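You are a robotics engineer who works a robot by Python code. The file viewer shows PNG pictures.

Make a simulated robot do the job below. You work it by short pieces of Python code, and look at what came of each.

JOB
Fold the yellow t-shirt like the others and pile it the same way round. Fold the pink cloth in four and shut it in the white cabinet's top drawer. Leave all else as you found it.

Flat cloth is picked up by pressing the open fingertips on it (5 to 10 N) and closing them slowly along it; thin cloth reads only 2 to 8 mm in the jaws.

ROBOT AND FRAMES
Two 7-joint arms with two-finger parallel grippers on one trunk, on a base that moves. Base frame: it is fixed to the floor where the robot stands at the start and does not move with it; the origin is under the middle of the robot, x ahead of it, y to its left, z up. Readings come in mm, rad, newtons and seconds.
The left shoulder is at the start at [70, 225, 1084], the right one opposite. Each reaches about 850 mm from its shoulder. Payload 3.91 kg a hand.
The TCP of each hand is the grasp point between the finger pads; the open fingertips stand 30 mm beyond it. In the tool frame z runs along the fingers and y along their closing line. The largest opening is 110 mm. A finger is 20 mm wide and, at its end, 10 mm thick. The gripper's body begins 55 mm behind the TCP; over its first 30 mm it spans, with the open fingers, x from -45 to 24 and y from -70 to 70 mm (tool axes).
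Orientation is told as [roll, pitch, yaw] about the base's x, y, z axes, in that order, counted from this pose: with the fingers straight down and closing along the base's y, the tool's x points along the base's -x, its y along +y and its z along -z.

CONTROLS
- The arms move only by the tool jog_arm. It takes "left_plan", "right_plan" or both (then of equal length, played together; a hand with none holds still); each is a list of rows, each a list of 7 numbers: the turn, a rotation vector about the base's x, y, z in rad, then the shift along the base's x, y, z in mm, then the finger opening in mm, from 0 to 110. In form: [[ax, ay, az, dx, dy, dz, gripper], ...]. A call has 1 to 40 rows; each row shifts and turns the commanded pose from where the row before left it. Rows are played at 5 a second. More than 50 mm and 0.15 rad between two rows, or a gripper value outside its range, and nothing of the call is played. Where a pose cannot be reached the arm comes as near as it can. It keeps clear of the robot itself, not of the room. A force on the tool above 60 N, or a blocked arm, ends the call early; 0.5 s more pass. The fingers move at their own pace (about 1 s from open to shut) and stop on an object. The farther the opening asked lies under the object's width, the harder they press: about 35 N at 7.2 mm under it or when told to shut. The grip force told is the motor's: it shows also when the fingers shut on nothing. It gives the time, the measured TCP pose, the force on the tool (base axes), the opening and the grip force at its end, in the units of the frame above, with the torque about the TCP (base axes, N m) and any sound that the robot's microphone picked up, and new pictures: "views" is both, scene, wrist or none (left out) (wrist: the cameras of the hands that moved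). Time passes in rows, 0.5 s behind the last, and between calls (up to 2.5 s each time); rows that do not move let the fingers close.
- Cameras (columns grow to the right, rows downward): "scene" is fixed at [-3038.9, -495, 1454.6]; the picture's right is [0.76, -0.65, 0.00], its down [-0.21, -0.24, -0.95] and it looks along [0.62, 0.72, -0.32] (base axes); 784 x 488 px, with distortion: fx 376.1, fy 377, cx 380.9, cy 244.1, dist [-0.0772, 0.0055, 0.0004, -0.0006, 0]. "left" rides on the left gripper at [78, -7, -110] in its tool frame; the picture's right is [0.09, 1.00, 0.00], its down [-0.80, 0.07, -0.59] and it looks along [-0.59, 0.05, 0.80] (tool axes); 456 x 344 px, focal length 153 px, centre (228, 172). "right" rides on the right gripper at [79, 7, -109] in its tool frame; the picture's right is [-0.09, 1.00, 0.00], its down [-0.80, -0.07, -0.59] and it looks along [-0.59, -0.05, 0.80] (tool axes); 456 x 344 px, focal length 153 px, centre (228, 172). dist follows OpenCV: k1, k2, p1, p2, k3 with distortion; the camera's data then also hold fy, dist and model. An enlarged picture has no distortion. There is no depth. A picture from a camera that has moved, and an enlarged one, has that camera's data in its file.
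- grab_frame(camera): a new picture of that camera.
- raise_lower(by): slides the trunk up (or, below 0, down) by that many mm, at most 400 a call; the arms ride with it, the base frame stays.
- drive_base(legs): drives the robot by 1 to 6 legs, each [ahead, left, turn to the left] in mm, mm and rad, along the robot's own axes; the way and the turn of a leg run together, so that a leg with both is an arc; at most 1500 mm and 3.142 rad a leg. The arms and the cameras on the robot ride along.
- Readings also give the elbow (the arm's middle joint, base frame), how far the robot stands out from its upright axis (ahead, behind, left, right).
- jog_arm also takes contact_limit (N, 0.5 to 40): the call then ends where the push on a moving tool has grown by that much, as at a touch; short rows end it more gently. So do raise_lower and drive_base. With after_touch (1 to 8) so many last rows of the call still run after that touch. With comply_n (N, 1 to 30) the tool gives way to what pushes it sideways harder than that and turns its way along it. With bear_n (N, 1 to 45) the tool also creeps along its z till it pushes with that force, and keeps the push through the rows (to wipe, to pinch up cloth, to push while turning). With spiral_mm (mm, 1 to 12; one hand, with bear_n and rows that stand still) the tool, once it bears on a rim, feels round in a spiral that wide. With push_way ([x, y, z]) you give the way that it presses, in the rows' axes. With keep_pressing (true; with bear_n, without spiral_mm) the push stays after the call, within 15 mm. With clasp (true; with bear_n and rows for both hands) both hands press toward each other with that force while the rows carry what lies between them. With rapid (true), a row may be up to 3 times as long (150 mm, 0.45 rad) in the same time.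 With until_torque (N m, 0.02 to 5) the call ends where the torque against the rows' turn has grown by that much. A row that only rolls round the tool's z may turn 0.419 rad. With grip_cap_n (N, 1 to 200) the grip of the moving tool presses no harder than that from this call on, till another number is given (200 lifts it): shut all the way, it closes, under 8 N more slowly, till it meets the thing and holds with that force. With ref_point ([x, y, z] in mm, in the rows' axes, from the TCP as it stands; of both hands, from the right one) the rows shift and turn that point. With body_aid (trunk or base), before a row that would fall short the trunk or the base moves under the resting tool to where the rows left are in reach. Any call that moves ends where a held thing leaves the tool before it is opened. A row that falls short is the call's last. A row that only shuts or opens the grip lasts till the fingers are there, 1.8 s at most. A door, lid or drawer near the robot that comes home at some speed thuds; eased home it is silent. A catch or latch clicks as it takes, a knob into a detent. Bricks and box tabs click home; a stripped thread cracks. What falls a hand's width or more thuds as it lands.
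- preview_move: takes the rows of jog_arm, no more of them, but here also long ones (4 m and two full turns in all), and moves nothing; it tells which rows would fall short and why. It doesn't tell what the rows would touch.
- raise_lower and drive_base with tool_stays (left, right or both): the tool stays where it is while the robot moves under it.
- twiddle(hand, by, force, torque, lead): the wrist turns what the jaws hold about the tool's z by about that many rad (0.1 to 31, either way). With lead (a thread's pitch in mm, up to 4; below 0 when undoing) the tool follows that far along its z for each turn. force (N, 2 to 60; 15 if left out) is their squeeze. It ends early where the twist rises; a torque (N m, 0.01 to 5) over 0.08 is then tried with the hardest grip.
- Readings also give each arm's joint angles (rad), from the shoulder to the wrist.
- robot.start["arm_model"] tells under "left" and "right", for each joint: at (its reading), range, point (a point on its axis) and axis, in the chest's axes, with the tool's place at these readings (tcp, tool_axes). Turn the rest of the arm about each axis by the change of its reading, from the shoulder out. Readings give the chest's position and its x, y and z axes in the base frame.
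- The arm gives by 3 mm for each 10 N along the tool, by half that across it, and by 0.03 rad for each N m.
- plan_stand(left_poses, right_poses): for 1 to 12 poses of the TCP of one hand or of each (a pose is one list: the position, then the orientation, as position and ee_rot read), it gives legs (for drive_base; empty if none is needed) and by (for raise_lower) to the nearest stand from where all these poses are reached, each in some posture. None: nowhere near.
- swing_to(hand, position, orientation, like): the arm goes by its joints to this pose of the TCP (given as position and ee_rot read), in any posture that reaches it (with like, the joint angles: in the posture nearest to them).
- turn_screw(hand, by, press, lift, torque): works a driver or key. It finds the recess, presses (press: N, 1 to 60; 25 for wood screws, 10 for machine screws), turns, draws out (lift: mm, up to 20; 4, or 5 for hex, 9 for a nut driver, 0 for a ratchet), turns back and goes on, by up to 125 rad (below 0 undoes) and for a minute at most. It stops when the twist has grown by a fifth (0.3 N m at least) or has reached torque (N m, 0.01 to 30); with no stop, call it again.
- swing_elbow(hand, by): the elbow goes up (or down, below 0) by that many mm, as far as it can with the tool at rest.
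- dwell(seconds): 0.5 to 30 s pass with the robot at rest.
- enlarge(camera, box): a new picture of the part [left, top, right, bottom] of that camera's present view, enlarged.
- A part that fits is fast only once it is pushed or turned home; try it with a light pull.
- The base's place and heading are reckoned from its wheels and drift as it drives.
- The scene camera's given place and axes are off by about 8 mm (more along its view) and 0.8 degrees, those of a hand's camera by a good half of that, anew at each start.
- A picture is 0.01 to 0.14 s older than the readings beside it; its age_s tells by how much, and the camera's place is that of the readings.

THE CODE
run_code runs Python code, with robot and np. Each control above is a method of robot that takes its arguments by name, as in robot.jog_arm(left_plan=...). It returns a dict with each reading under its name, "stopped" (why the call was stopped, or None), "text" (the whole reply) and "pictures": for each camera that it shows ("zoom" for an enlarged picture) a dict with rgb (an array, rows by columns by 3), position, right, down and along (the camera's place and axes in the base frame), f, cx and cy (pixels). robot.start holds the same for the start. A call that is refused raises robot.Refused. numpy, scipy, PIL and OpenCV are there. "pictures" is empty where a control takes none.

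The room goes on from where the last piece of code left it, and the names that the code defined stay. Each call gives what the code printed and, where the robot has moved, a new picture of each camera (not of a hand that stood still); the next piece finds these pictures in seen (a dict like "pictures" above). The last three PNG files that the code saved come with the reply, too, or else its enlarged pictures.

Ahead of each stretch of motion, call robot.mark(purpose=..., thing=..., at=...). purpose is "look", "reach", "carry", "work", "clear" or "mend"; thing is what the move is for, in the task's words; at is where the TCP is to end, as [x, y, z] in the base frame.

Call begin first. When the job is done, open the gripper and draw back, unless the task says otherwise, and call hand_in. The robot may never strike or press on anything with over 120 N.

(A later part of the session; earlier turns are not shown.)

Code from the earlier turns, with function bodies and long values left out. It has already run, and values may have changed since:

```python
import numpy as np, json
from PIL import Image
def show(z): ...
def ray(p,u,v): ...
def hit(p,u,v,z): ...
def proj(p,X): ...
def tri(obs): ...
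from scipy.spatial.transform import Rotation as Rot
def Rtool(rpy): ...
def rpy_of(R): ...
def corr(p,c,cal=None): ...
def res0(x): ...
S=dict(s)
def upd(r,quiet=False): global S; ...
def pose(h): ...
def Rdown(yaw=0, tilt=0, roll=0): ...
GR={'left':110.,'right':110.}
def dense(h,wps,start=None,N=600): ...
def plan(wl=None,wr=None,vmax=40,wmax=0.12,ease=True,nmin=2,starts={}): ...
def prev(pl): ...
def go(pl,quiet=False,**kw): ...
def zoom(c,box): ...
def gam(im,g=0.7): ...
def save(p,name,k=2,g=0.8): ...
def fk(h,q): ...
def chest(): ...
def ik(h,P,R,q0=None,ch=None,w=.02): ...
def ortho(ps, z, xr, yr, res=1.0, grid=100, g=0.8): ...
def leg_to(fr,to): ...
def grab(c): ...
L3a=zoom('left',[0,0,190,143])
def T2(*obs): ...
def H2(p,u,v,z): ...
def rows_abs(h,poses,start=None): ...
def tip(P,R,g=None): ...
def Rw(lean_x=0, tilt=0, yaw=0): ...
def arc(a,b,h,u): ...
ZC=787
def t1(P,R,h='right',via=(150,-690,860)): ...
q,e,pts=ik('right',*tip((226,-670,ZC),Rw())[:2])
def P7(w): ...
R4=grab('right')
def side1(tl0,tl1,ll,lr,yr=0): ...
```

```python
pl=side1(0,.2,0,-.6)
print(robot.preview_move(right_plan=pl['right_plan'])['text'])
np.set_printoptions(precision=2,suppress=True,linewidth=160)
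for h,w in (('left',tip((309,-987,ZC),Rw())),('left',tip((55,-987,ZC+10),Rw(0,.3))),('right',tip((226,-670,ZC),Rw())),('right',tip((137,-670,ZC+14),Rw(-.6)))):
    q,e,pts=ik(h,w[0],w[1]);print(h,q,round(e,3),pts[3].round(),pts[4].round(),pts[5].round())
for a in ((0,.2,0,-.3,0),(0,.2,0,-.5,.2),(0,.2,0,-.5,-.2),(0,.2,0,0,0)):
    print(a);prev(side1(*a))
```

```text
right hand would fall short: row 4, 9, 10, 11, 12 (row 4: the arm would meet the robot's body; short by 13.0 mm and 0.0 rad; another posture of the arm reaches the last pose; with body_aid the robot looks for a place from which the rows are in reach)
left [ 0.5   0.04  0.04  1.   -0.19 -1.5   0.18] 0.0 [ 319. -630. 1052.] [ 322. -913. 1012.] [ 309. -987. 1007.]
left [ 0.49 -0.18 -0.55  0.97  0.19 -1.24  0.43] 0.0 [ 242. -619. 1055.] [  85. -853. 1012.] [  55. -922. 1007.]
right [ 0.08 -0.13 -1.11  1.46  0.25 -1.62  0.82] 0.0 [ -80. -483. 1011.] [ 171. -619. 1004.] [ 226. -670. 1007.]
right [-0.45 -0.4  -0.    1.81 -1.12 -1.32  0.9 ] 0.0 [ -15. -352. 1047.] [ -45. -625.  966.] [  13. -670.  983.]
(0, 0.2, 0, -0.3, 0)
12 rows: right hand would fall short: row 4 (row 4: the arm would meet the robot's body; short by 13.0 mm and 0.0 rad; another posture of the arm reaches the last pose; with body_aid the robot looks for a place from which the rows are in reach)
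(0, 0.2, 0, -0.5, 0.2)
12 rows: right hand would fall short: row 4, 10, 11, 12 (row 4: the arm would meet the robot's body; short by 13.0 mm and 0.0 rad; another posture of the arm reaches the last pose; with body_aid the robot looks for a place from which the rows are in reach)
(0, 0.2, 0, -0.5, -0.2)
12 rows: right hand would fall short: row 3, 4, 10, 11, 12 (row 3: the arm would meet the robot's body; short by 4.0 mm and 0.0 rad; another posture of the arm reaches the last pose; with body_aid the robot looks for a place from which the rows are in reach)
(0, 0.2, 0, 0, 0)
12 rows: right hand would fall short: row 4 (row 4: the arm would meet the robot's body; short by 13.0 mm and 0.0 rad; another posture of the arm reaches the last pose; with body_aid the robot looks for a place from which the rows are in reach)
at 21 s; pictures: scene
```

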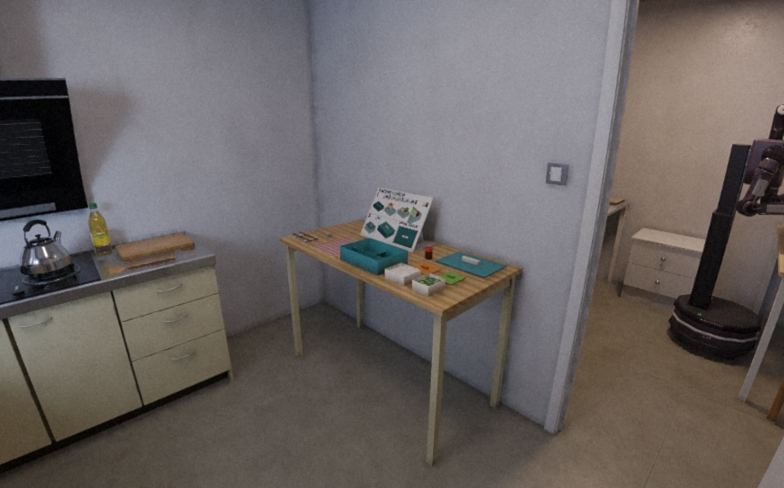

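```python
def side1(tl0,tl1,ll,lr,tr0,tr1):
    Lp=[tip((385,-930,885),Rw(0,.3,.1)),tip((330,-975,840),Rw(0,.17)),tip((309,-987,ZC+12),Rw(0,tl0)),tip((309,-987,ZC),Rw(0,tl0))]
    Rp=[tip((80,-700,830),Rw(0,0.07)),tip((190,-678,818),Rw(0,tr0)),tip((226,-670,ZC+12),Rw(0,tr0)),tip((226,-670,ZC-4),Rw(0,tr0))]
    for u in np.linspace(0,1,9)[1:]:
        Lp.append(tip(arc((295,-987,ZC),(55,-987,ZC+10),100,u),Rw(ll*u,tl0+(tl1-tl0)*min(1,u*1.6))))
        Rp.append(tip(arc((213,-670,ZC),(137,-670,ZC+14),32,u),Rw(lr*u,tr0+(tr1-tr0)*u)))
    Lp.append(tip((10,-987,ZC+50),Rw(ll,tl1)));Rp.append(tip((90,-670,ZC+45),Rw(lr,tr1)))
    return dict(left_plan=rows_abs('left',Lp),right_plan=rows_abs('right',Rp))
for a in ((0.03,.3,-.2,-.5,.08,.2),(0.03,.4,-.3,-.5,.1,.3),(0.03,.4,-.3,-.6,.06,.4)):
    print(a);prev(side1(*a))
```

```text
(0.03, 0.3, -0.2, -0.5, 0.08, 0.2)
13 rows: every row is in reach
(0.03, 0.4, -0.3, -0.5, 0.1, 0.3)
13 rows: every row is in reach
(0.03, 0.4, -0.3, -0.6, 0.06, 0.4)
13 rows: every row is in reach
at 21 s; pictures: scene
```

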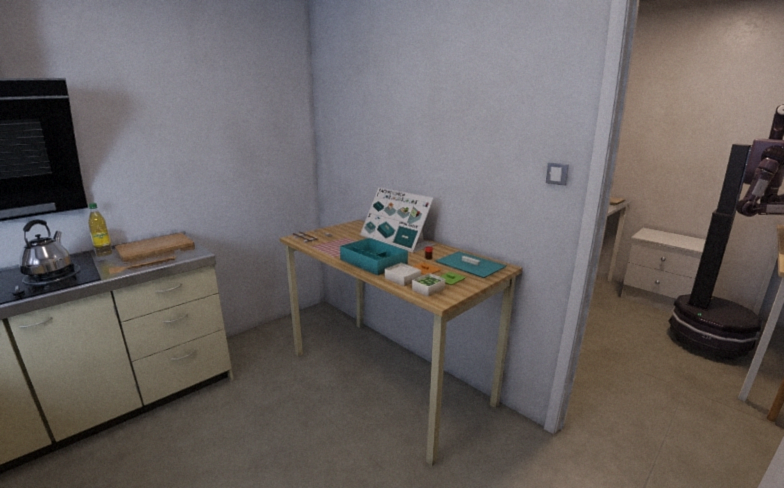

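```python
wl=[tip((390,-925,888),Rw(0,.3,.1),70),tip((328,-975,845),Rw(0,.17),40),tip((309,-987,ZC+12),Rw(0,.03),32)]
wr=[tip((70,-703,830),Rw(0,.07),70),tip((190,-678,820),Rw(0,.08),40),tip((225,-670,ZC+12),Rw(0,.08),32)]
pl=plan(wl,wr,vmax=36);p_=prev(pl)
if 'every row' in p_['text']:
    r=go(pl)
    L5=zoom('left',[128,70,328,220]);R5=zoom('right',[128,60,328,210]);save(L5,'a.png');save(R5,'b.png')
```

```text
9 rows: every row is in reach
stopped: None t 24.0
  left [309.4, -986.5, 828.1] [0.0, -0.028, -1.572] F [-0.2, -0.5, 0.5] open 33.5 grip 0.2 elb [320.0, -621.0, 1046.0]
  right [225.7, -667.9, 828.5] [-0.003, -0.079, -1.569] F [0.1, 1.3, -0.9] open 31.2 grip 0.1 elb [-98.0, -492.0, 1010.0]
  base [87.7, -388.4, -1.612] chest [92.8, -392.0, 1304.6]
at 24 s; pictures: scene, right, left, a.png, b.png
```

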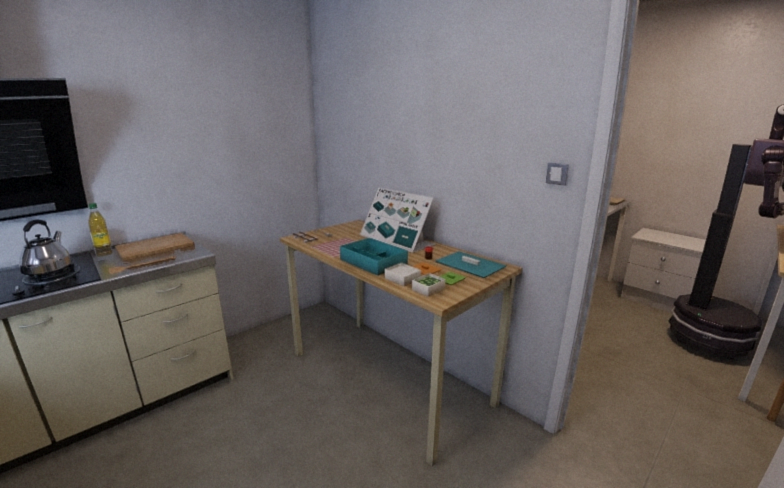

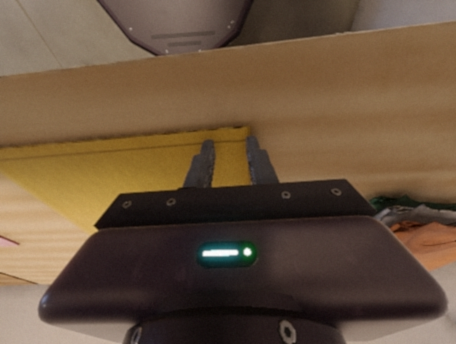

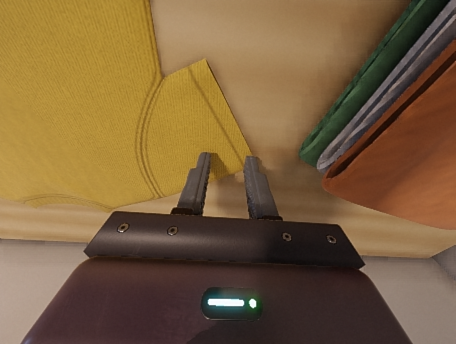

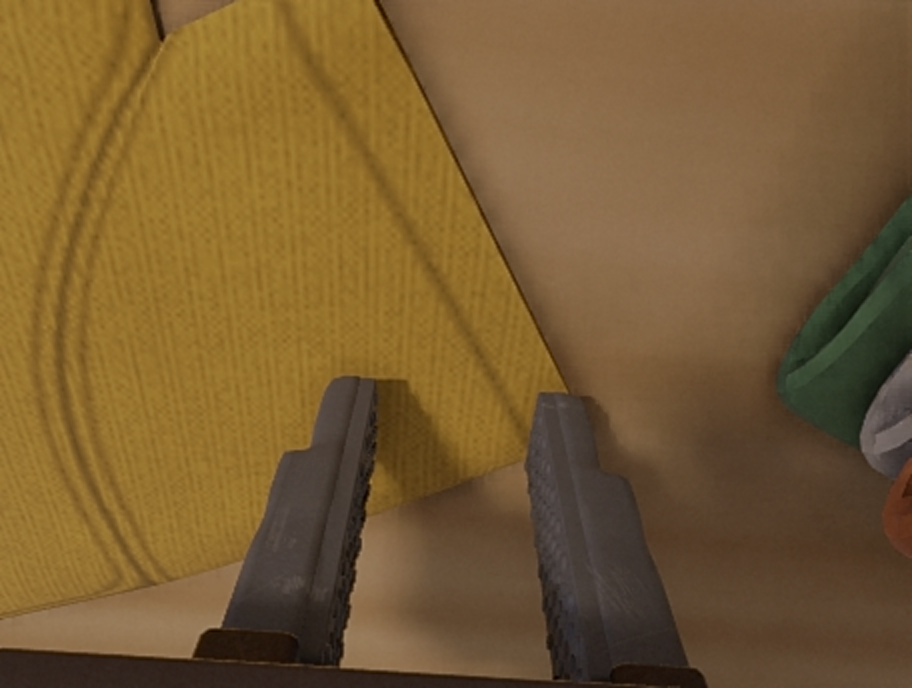

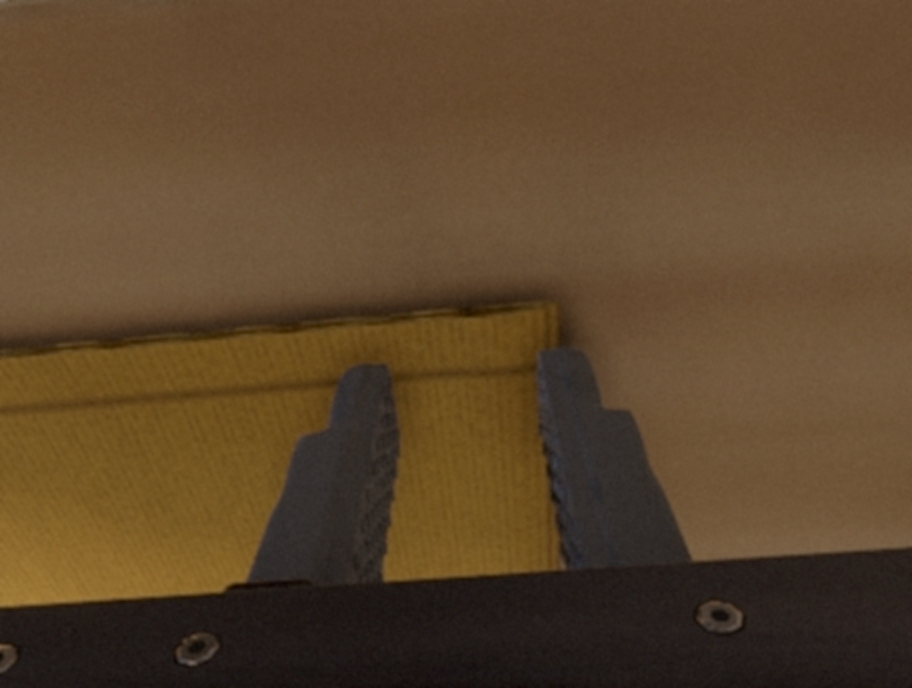

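```python
np.set_printoptions(precision=1,suppress=True,linewidth=160)
print('hem corner',H2(R5,557,304,ZC),H2(R5,556,560,ZC),tri([(R5,557/2,304/2)]+[(R4,456,17)])[0])
L5f=grab('left');R5f=grab('right')
print('cuff near',tri([(L5f,206,59),(L3a,533/2,133)]),'armpit',tri([(L5,163/2,20),(L3a,218,135.5)]))
print(H2(L5,570,392,ZC),H2(L5,525,462,ZC),H2(L5,367,515,ZC))
a=zoom('right',[120,110,260,160]);b_=zoom('right',[0,120,140,170])
Image.fromarray(ortho([R5f,a,b_],ZC,(0,260),(-700,-630),.25,grid=20,g=.6)).save('a.png')
Image.fromarray(ortho([L5f,L5],ZC,(-50,400),(-1150,-850),.5,grid=50)).save('b.png')
```

```text
hem corner [ 248.1 -654.   787. ] [ 248.3 -735.6  787. ] [ 249.7 -669.5  724.4]
cuff near (array([ 285. , -902.5,  785.4]), [0.0, 0.0]) armpit (array([ 249. , -919.4,  779.1]), [0.6, 0.6])
[ 336.4 -983.1  787. ] [  328.8 -1005.    787. ] [  288.3 -1027.2   787. ]
at 24 s; pictures: a.png, b.png
```

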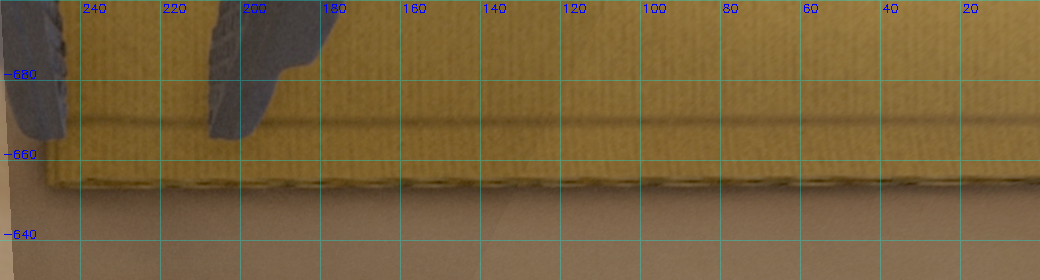

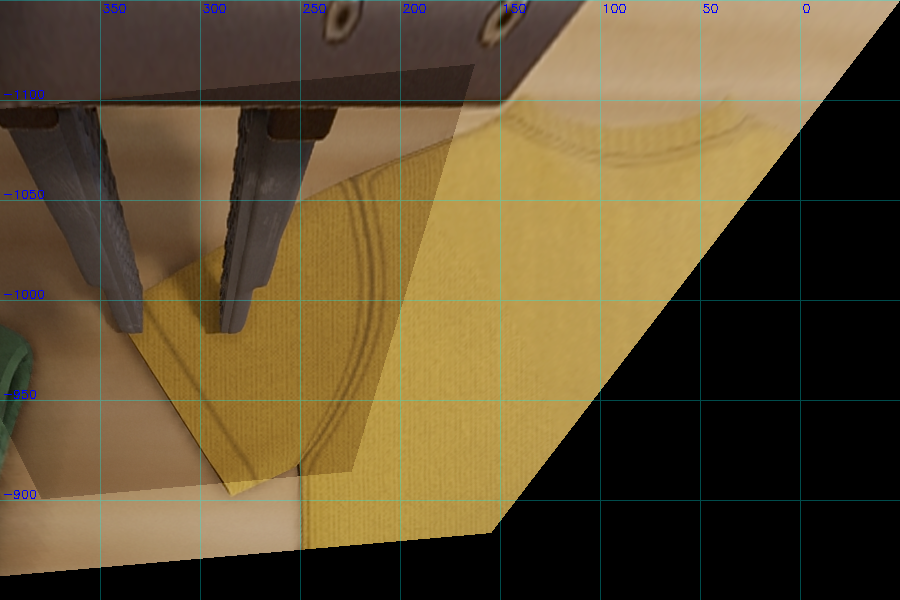

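```python
def still(h,n): return [[0,0,0,0,0,0,GR[h]] for _ in range(n)]
def closing(h,shift,n=8,tail=2):
    g=np.linspace(GR[h],0,n+1)[1:];d=np.array(shift,float)/n
    return [[0,0,0,*d.tolist(),float(x)] for x in g]+[[0,0,0,0,0,0,0.]]*tail
robot.mark(purpose='reach',thing='yellow t-shirt, sleeve and hem corner',at=[296,-987,813])
r=go(dict(left_plan=still('left',8),right_plan=still('right',8)),bear_n=7)
print(r['text'][:300])
if min(S['left_contact_force'][2],S['right_contact_force'][2])>4 or max(S['left_contact_force'][2],S['right_contact_force'][2])<-4:
    r=go(dict(left_plan=closing('left',(-13,0,0)),right_plan=closing('right',(-13,0,0))),bear_n=7)
L6=zoom('left',[128,70,328,220]);R6=zoom('right',[128,60,328,210]);save(L6,'a.png');save(R6,'b.png')
```

```text
stopped: None t 25.9
  left [309.4, -987.2, 812.3] [0.0, -0.028, -1.572] F [-0.7, 0.1, 9.4] open 30.8 grip 1.1 elb [322.0, -625.0, 1049.0]
  right [225.9, -668.5, 812.0] [-0.003, -0.079, -1.569] F [1.8, 1.6, 8.0] open 31.2 grip 0.1 elb [-95.0, -491.0, 1010.0]
  base [87.7, -388.3, -1.612] chest [91.8, -389.3, 1304.8]
t: 25.9
left_position: [309.4, -987.2, 812.3]
left_ee_rot: [0.0, -0.028, -1.572]
left_contact_force: [-0.7, 0.1, 9.4]
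left_mean force: [-0.19, -1.01, 2.18]
left_torque: [0.32, -0.14, 0.13]
left_opening: 30.8
left_finger_force: 1.1
left_joint angles: [0.487, 0.049, 0.035, 1.011, -0.253, -1.466, 0.239
stopped: None t 28.1
  left [298.2, -988.4, 812.4] [-0.003, -0.033, -1.573] F [0.9, -1.0, 6.4] open 3.1 grip 34.5 elb [318.0, -624.0, 1049.0]
  right [214.8, -669.3, 812.2] [0.003, -0.079, -1.572] F [3.6, 0.8, 6.0] open 3.5 grip 22.8 elb [-106.0, -486.0, 1008.0]
  base [87.7, -388.4, -1.612] chest [92.6, -390.3, 1304.7]
at 28 s; pictures: scene, right, left, a.png, b.png
```

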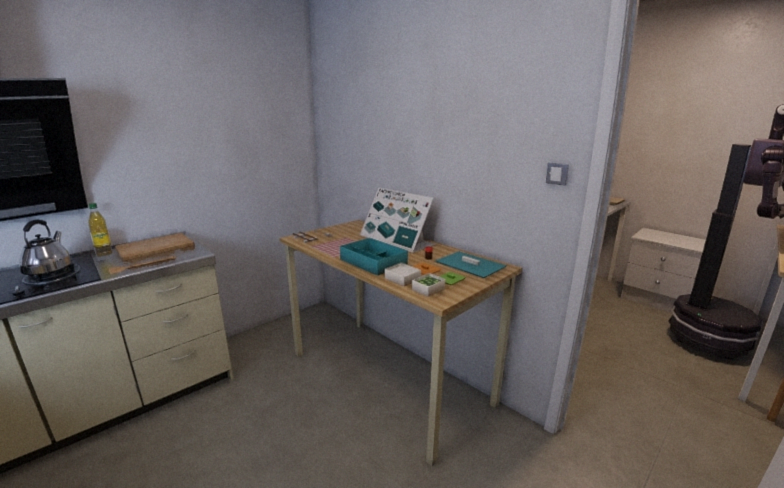

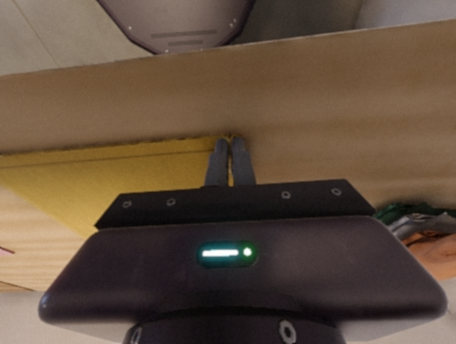

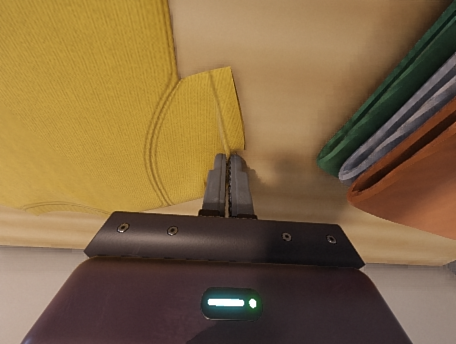

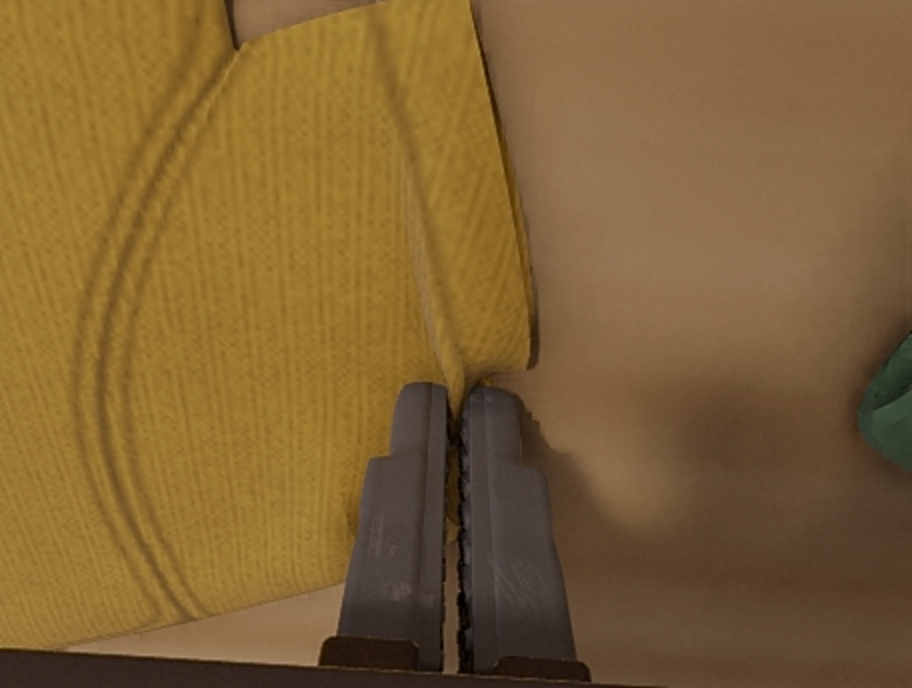

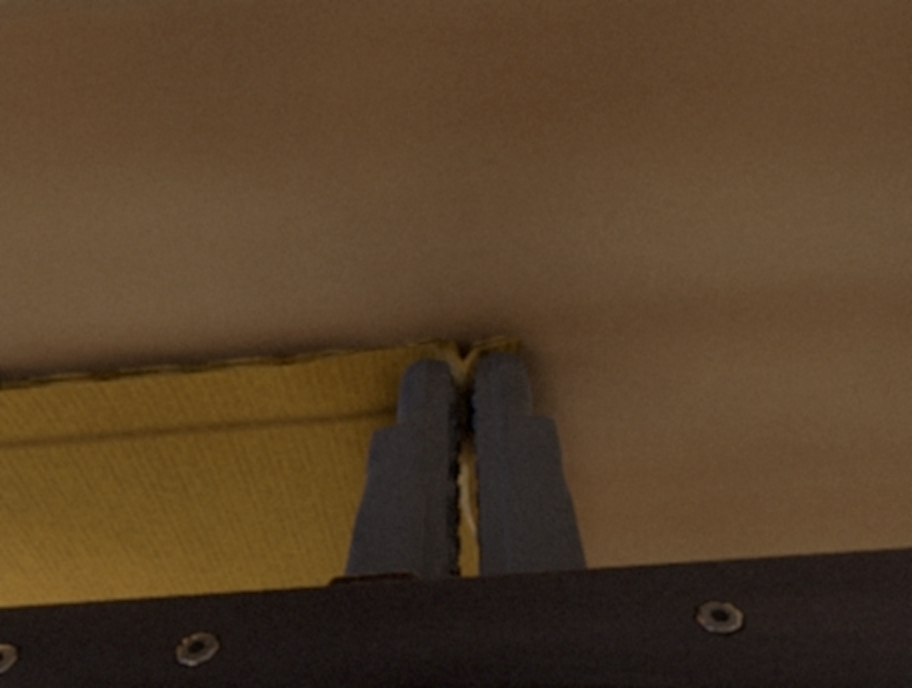

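```python
ZT=781.
def tipnow(h):
    p,R=pose(h);return p+30*R[:,2]
def slerp(R0_,R1_,u): return Rot.from_rotvec(Rot.from_matrix(R1_@R0_.T).as_rotvec()*u).as_matrix()@R0_
def eas(n):
    k=np.arange(n)+.5;v=np.minimum(1,np.minimum(k+.5,n-k+.3)/2.5);u=np.cumsum(v);return u/u[-1]
def check(pl):
    for k,v in pl.items():
        v=np.array(v);print(k,len(v),'max step',np.linalg.norm(v[:,3:6],axis=1).max().round(1),np.linalg.norm(v[:,:3],axis=1).max().round(3))
    return 'every row' in prev(pl)['text']
def foldrows(h,b,R1_,hh,n,ru=lambda u:u):
    a=tipnow(h);R0_=pose(h)[1]
    return rows_abs(h,[tip(arc(a,b,hh,u),slerp(R0_,R1_,ru(u))) for u in eas(n)])
n=15
pl=dict(left_plan=foldrows('left',(54,-988,ZT+14),Rw(-.3,.4),92,n,lambda u:min(1,u*1.3)),right_plan=foldrows('right',(131,-670,ZT+16),Rw(-.5,.2),28,n))
if check(pl):
    robot.mark(purpose='work',thing='yellow t-shirt, fold the first side in',at=[45,-976,821])
    r=go(pl)
    save(grab('left'),'a.png');save(grab('right'),'b.png')
```

```text
left_plan 15 max step 29.7 0.047
right_plan 15 max step 11.2 0.039
15 rows: every row is in reach
stopped: None t 32.1
  left [42.8, -974.2, 817.7] [0.325, -0.375, -1.695] F [0.3, 1.3, 0.8] open 3.1 grip 35.2 elb [239.0, -656.0, 1083.0]
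  right [115.1, -663.9, 818.8] [0.508, -0.175, -1.672] F [0.7, -0.3, 0.7] open 3.5 grip 22.7 elb [-105.0, -298.0, 1046.0]
  base [87.7, -388.4, -1.612] chest [90.7, -390.4, 1304.6]
at 33 s; pictures: scene, right, left, a.png, b.png
```

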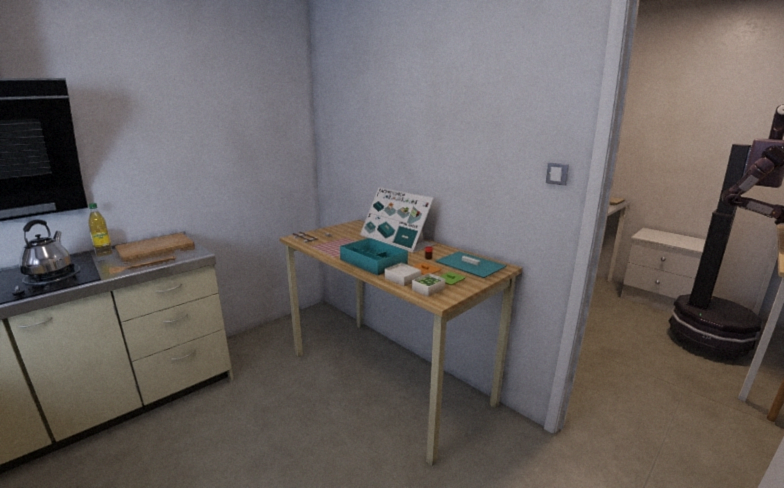

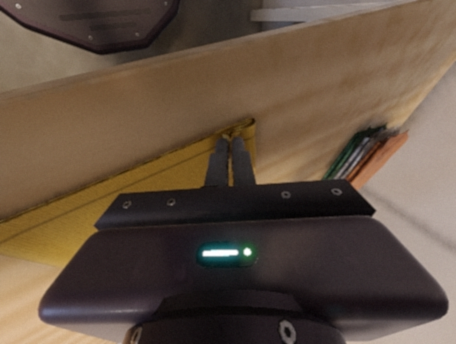

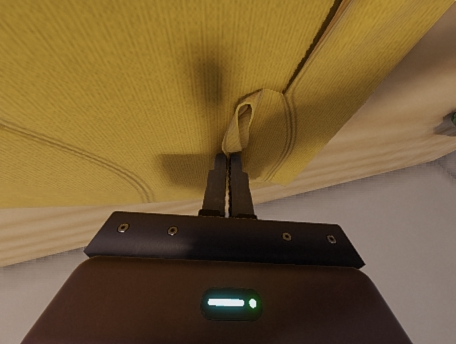

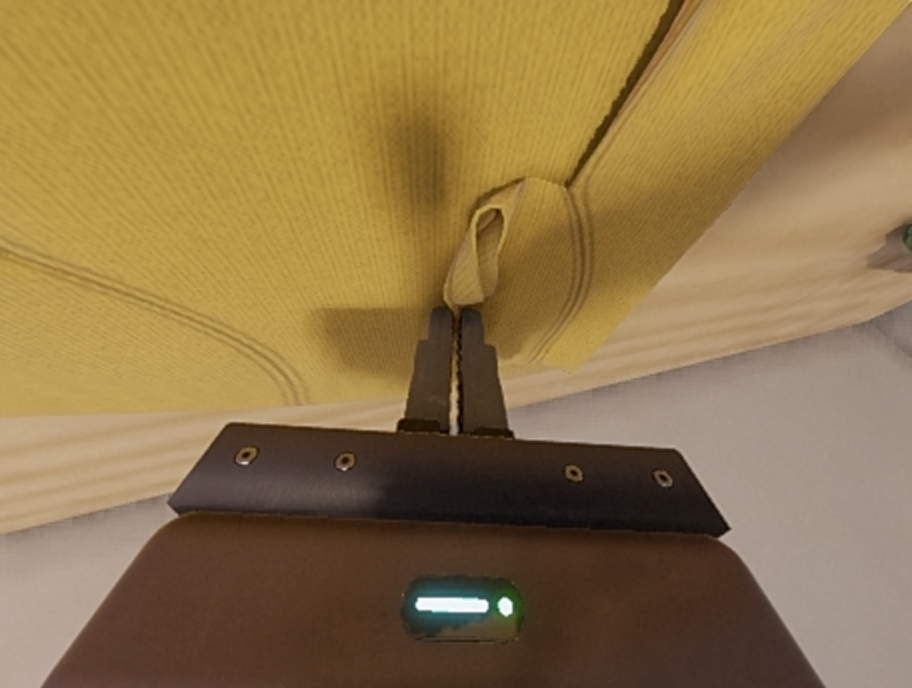

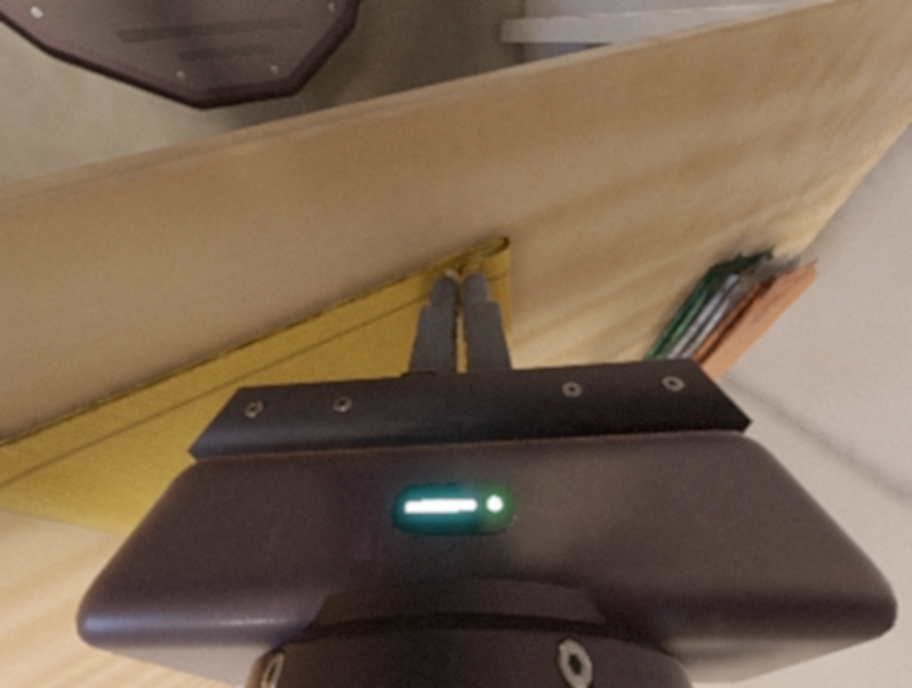

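```python
print(tipnow('left'),tipnow('right'))
L7=grab('left');R7=grab('right');R7a=zoom('right',[190,100,290,180]);L7a=zoom('left',[200,0,456,200])
Image.fromarray(np.hstack([ortho([L7,L7a],785,(-200,300),(-1150,-620),.8,grid=50),ortho([R7,R7a],785,(-200,300),(-1150,-620),.8,grid=50)])).save('a.png')
save(R7a,'b.png')
```

```text
[  51.  -985.7  791.2] [ 129.2 -669.9  793. ]
at 34 s; pictures: a.png, b.png
```

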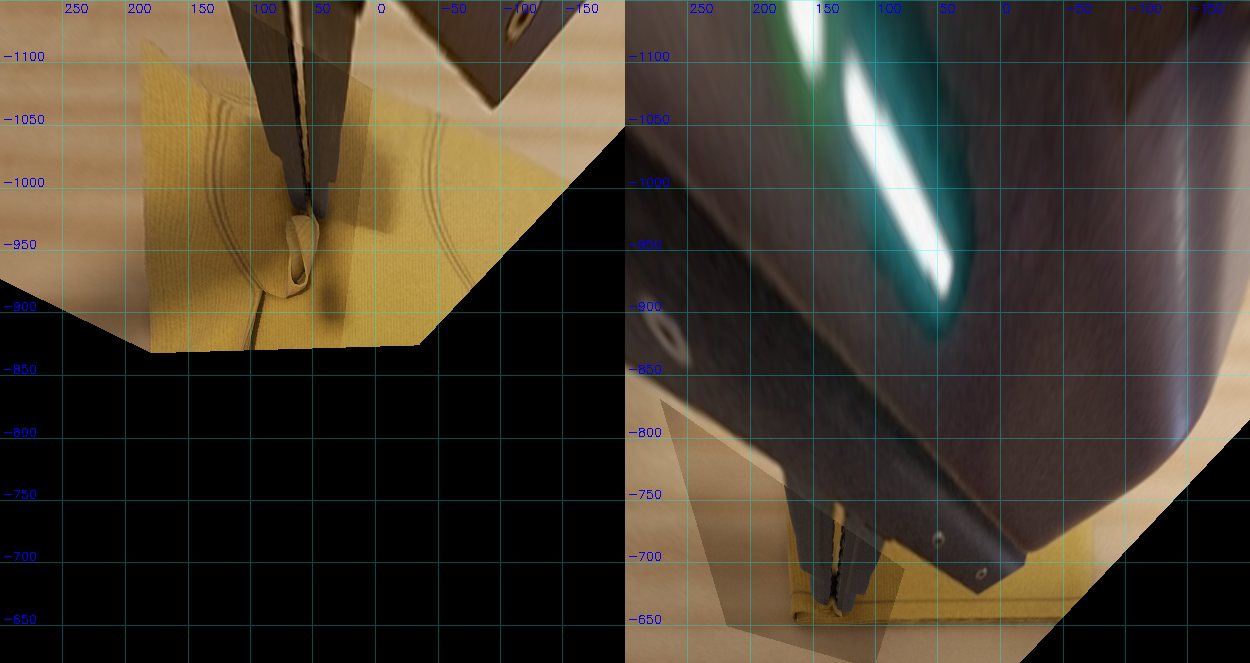

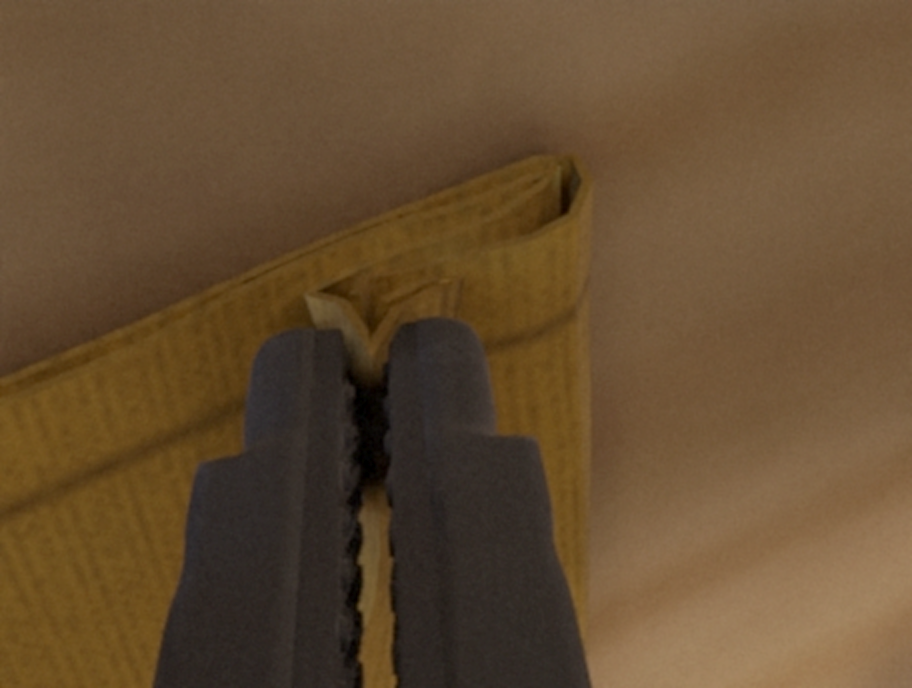

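```python
def release(h,d,n0=3,g=26,up0=4,sweep=40,up1=12):
    d=np.array(d,float)
    rows=[[0,0,0,0,0,up0/n0,g*min(1,(i+1)/2)] for i in range(n0)]
    for f,u in((.15,.1),(.25,.15),(.3,.25),(.3,.5)):
        rows.append([0,0,0,*(d*sweep*f+[0,0,up1*u]).tolist(),g])
    return rows
def after(h,rows):
    p,R=pose(h)
    for r_ in rows: p=p+np.array(r_[3:6]);R=Rot.from_rotvec(r_[:3]).as_matrix()@R
    return p,R
def chain(first,wl=None,wr=None,**kw):
    st={k[:-5]:after(k[:-5],v) for k,v in first.items()};old=dict(GR)
    for k,v in first.items(): GR[k[:-5]]=v[-1][6]
    p2=plan(wl,wr,starts=st,**kw);GR.update(old)
    return {k:first[k]+p2[k] for k in first}
first=dict(left_plan=release('left',(-1,0,0),g=28,sweep=45),right_plan=release('right',(-1,0,0),g=22,up0=5,sweep=36,up1=14))
wl=[tip((5,-965,850),Rw(-.15,.35),32),tip((70,-880,880),Rw(0,.25),32)]
wr=[tip((20,-680,850),Rw(-.25,.15),32),tip((-150,-770,870),Rw(0,.1),32)]
pl=chain(first,wl,wr)
if check(pl):
    robot.mark(purpose='clear',thing='yellow t-shirt, first side',at=[70,-873,909])
    r=go(pl)
    L8=grab('left');R8=grab('right');L8a=zoom('left',[100,0,356,192]);R8a=zoom('right',[228,0,456,200])
    Image.fromarray(np.hstack([ortho([L8,L8a],785,(-220,280),(-1150,-620),.8,grid=50),ortho([R8,R8a],785,(-220,280),(-1150,-620),.8,grid=50)])).save('a.png')
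    save(L8a,'b.png')
```

```text
left_plan 15 max step 29.1 0.075
right_plan 15 max step 45.5 0.12
15 rows: left hand would fall short: row 7 (row 7: the arm would meet the robot's body; short by 15.0 mm and 0.0 rad; another posture of the arm reaches the last pose; with body_aid the robot looks for a place from which the rows are in reach)
at 34 s; pictures: scene
```

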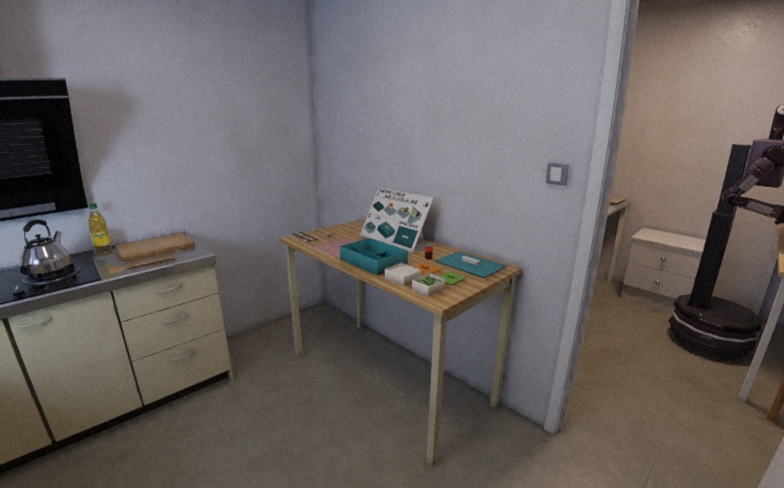

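```python
def release(h,d,Rend=None,n0=3,g=26,up0=4,sweep=40,up1=12):
    d=np.array(d,float);a=tipnow(h);Ra=pose(h)[1];Rend=Ra if Rend is None else Rend
    P=[tip(a+[0,0,up0*(i+1)/n0],Ra,g*min(1,(i+1)/2)) for i in range(n0)]
    for f,u in((.15,.1),(.4,.25),(.7,.5),(1,1)):
        P.append(tip(a+d*sweep*f+[0,0,up0+up1*u],slerp(Ra,Rend,f),g))
    return rows_abs(h,P)
first=dict(left_plan=release('left',(-1,0,0),Rw(-.12,.4),g=28,sweep=45),right_plan=release('right',(-1,0,0),g=22,up0=5,sweep=36,up1=14))
wl=[tip((5,-965,850),Rw(-.05,.35),32),tip((70,-880,880),Rw(0,.25),32)]
pl=chain(first,wl,wr)
if check(pl):
    robot.mark(purpose='clear',thing='yellow t-shirt, first side',at=[70,-873,909])
    r=go(pl)
    L8=grab('left');R8=grab('right');L8a=zoom('left',[100,0,356,192]);R8a=zoom('right',[228,0,456,200])
    Image.fromarray(np.hstack([ortho([L8,L8a],785,(-220,280),(-1150,-620),.8,grid=50),ortho([R8,R8a],785,(-220,280),(-1150,-620),.8,grid=50)])).save('a.png')
    save(L8a,'b.png')
```

```text
left_plan 15 max step 28.9 0.055
right_plan 15 max step 45.5 0.12
15 rows: every row is in reach
stopped: None t 40.8
  left [70.6, -873.2, 908.0] [-0.002, -0.251, -1.569] F [1.4, -0.4, -1.6] open 30.8 grip 0.0 elb [301.0, -555.0, 1017.0]
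  right [-149.5, -766.8, 899.5] [-0.002, -0.098, -1.567] F [0.1, -1.1, -0.9] open 32.4 grip 0.0 elb [-388.0, -586.0, 1213.9]
  base [87.7, -388.4, -1.612] chest [89.5, -392.0, 1304.0]
at 41 s; pictures: scene, right, left, a.png, b.png
```

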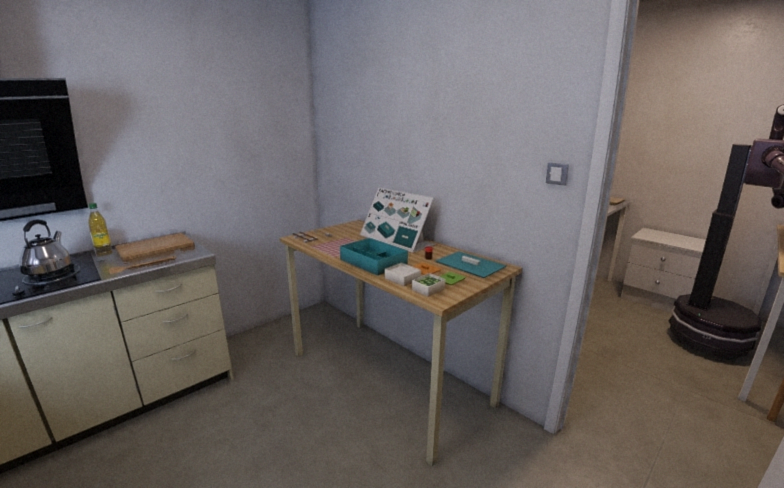

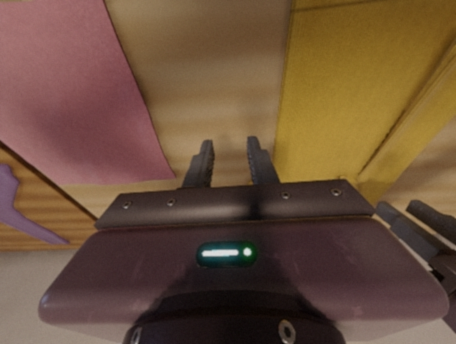

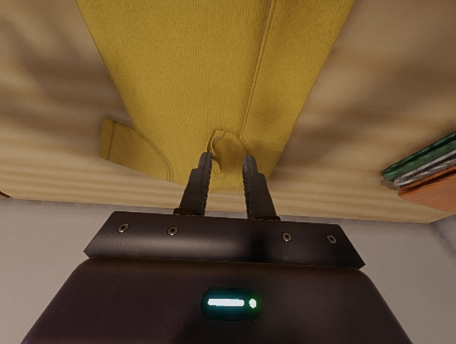

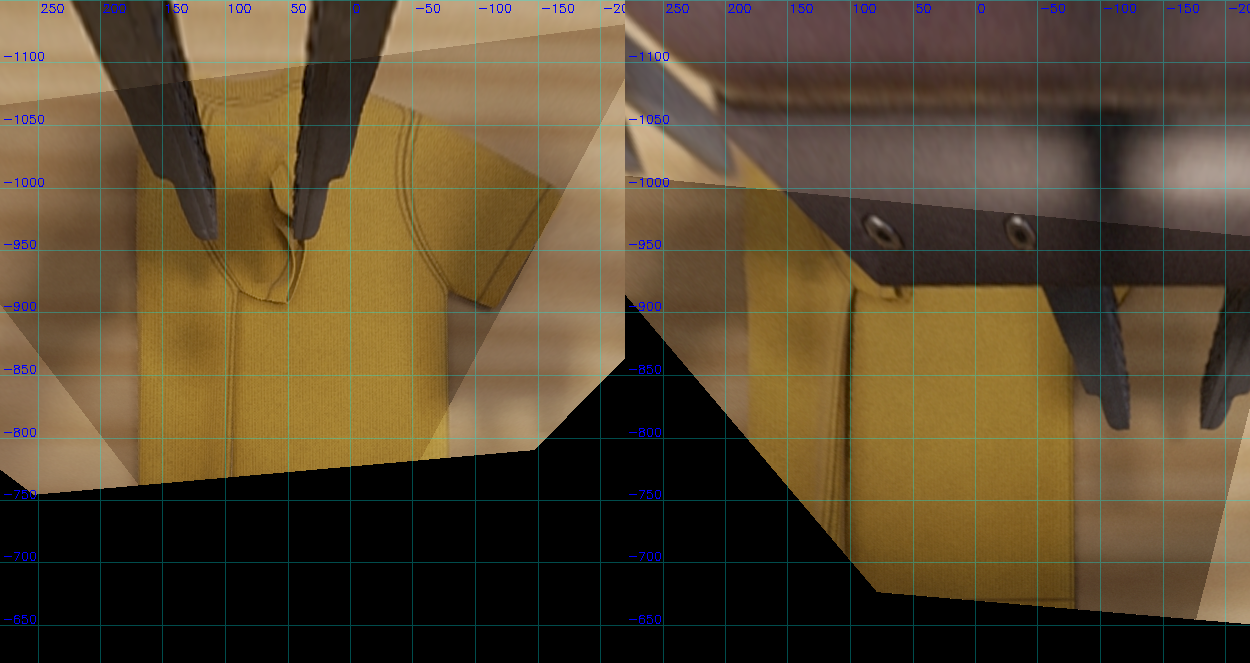

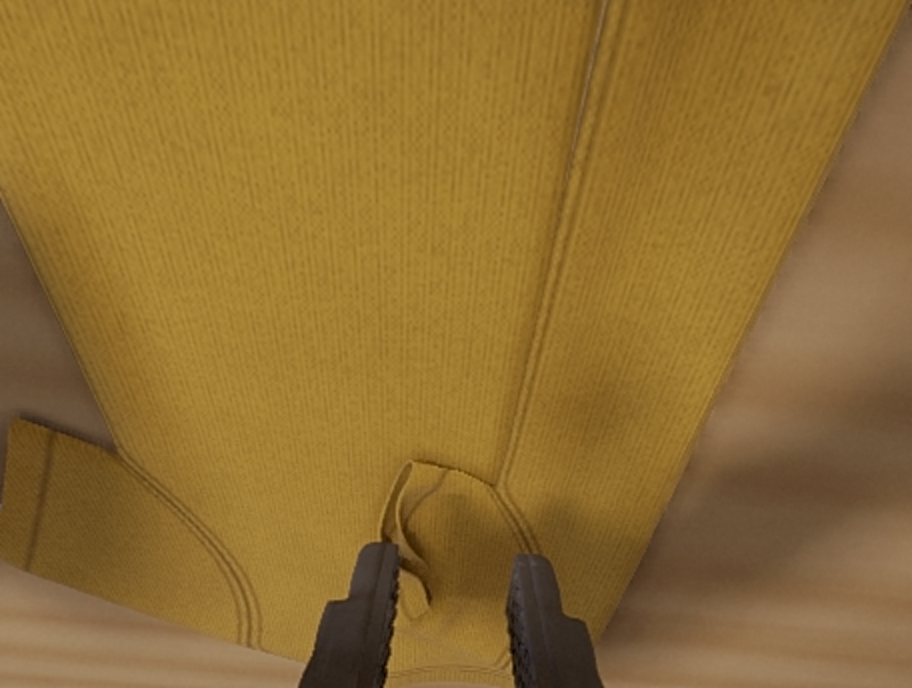

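```python
a=zoom('left',[185,120,265,185]);save(a,'a.png')
b_=zoom('left',[85,105,205,195]);save(b_,'b.png')
c_=zoom('right',[320,140,420,215]);save(c_,'c.png')
print(S['left_joint angles'],S['right_joint angles'])
```

```text
[0.244, 0.012, -0.644, 1.655, -0.017, -1.644, 0.703] [1.005, 1.019, -1.407, 2.005, -1.321, -0.475, 2.423]
at 41 s; pictures: a.png, b.png, c.png
```

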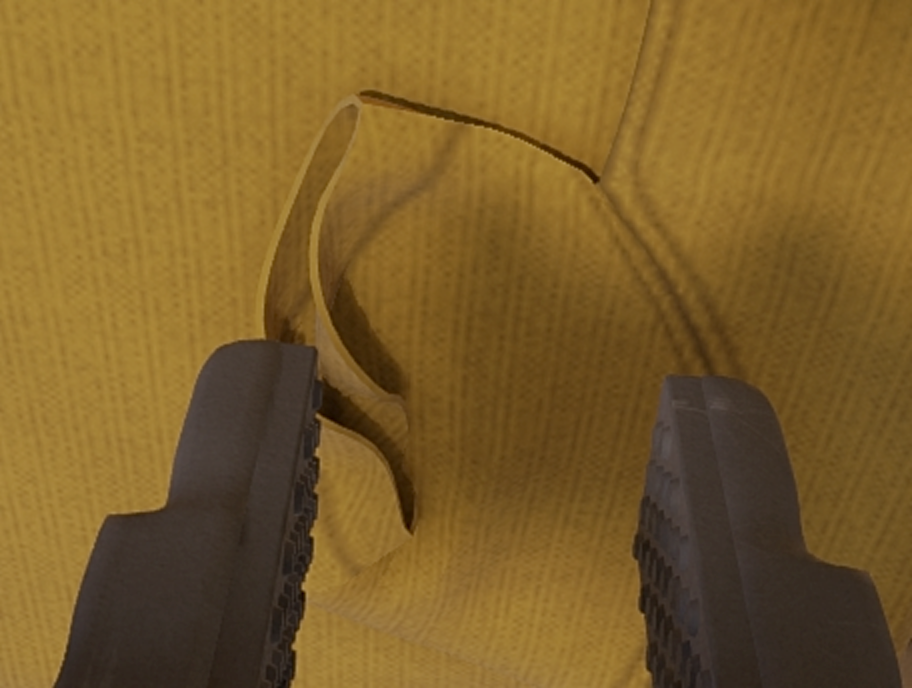

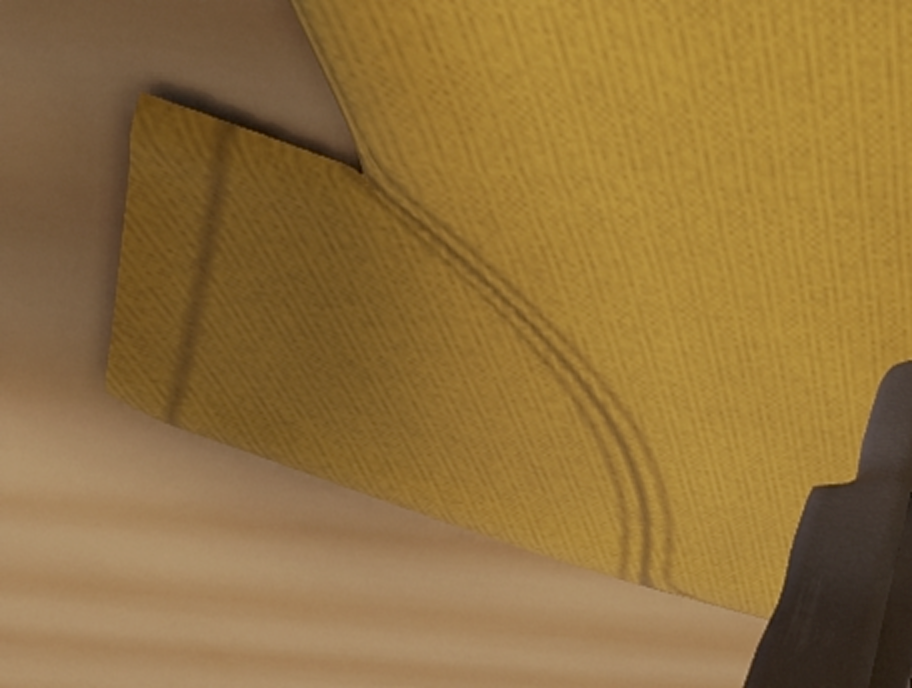

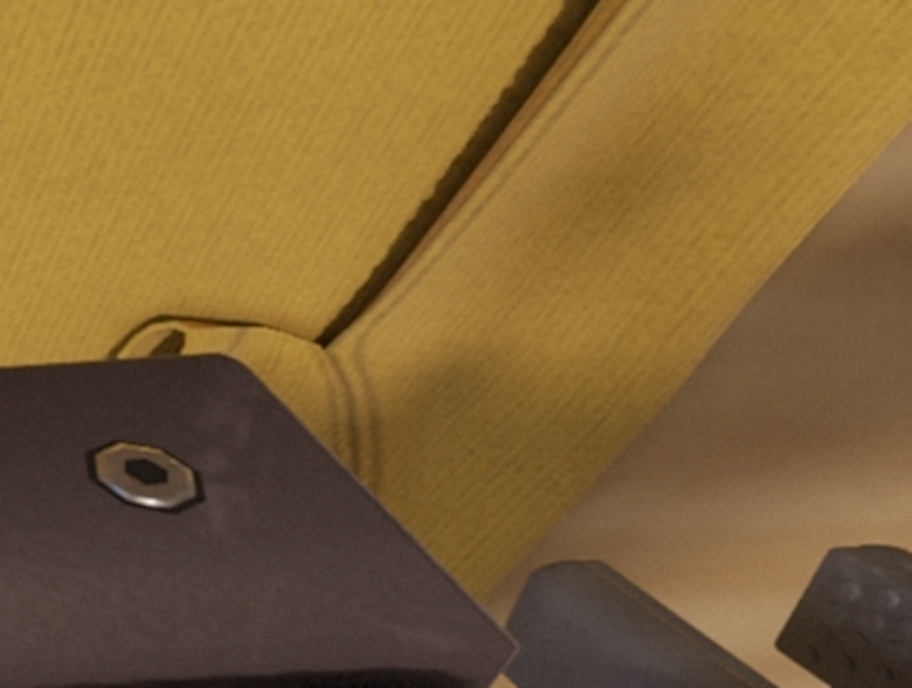

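```python
print('cuff near',H2(b_,146,95,785),'cuff far',H2(b_,106,390,784),'armpit',H2(b_,362,173,784))
print('curl',[H2(a,u,v,797) for u,v in((402,402),(412,530),(270,300))],'armpit',T2((a,598,181),(c_,325,345)))
wl=[tip((98,-955,835),Rw(0,.3)),tip((101,-975,800),Rw(0,.3)),tip((88,-978,792),Rw(0,.32)),tip((22,-980,792),Rw(-.03,.38)),tip((12,-965,830),Rw(-.03,.36)),tip((40,-890,865),Rw(0,.28))]
pl=plan(wl,None,vmax=22)
if check(pl):
    robot.mark(purpose='mend',thing='curled sleeve of the yellow t-shirt',at=[40,-882,894])
    r=go(pl)
    L9=grab('left');a=zoom('left',[170,90,310,195]);save(a,'a.png')
```

```text
cuff near [-115.  -904.1  785. ] cuff far [-171.1 -992.9  784. ] armpit [ -79.9 -919.   784. ]
curl [array([  60.9, -958.5,  797. ]), array([  64.3, -991.6,  797. ]), array([  39.2, -938.1,  797. ])] armpit (array([  87.7, -912.1,  793.1]), [0.5, 0.5])
left_plan 18 max step 24.6 0.028
18 rows: every row is in reach
stopped: None t 44.7
  left [40.2, -881.8, 894.1] [0.004, -0.281, -1.573] F [1.1, 1.2, -0.9] open 30.8 grip 0.2 elb [291.0, -572.0, 1023.0]
  right [-149.4, -766.5, 899.9] [-0.002, -0.098, -1.567] F [0.5, -1.2, -0.8] open 32.4 grip 0.0 elb [-388.0, -586.0, 1213.9]
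  base [87.7, -388.4, -1.612] chest [89.3, -391.8, 1304.0]
at 45 s; pictures: scene, left, a.png
```

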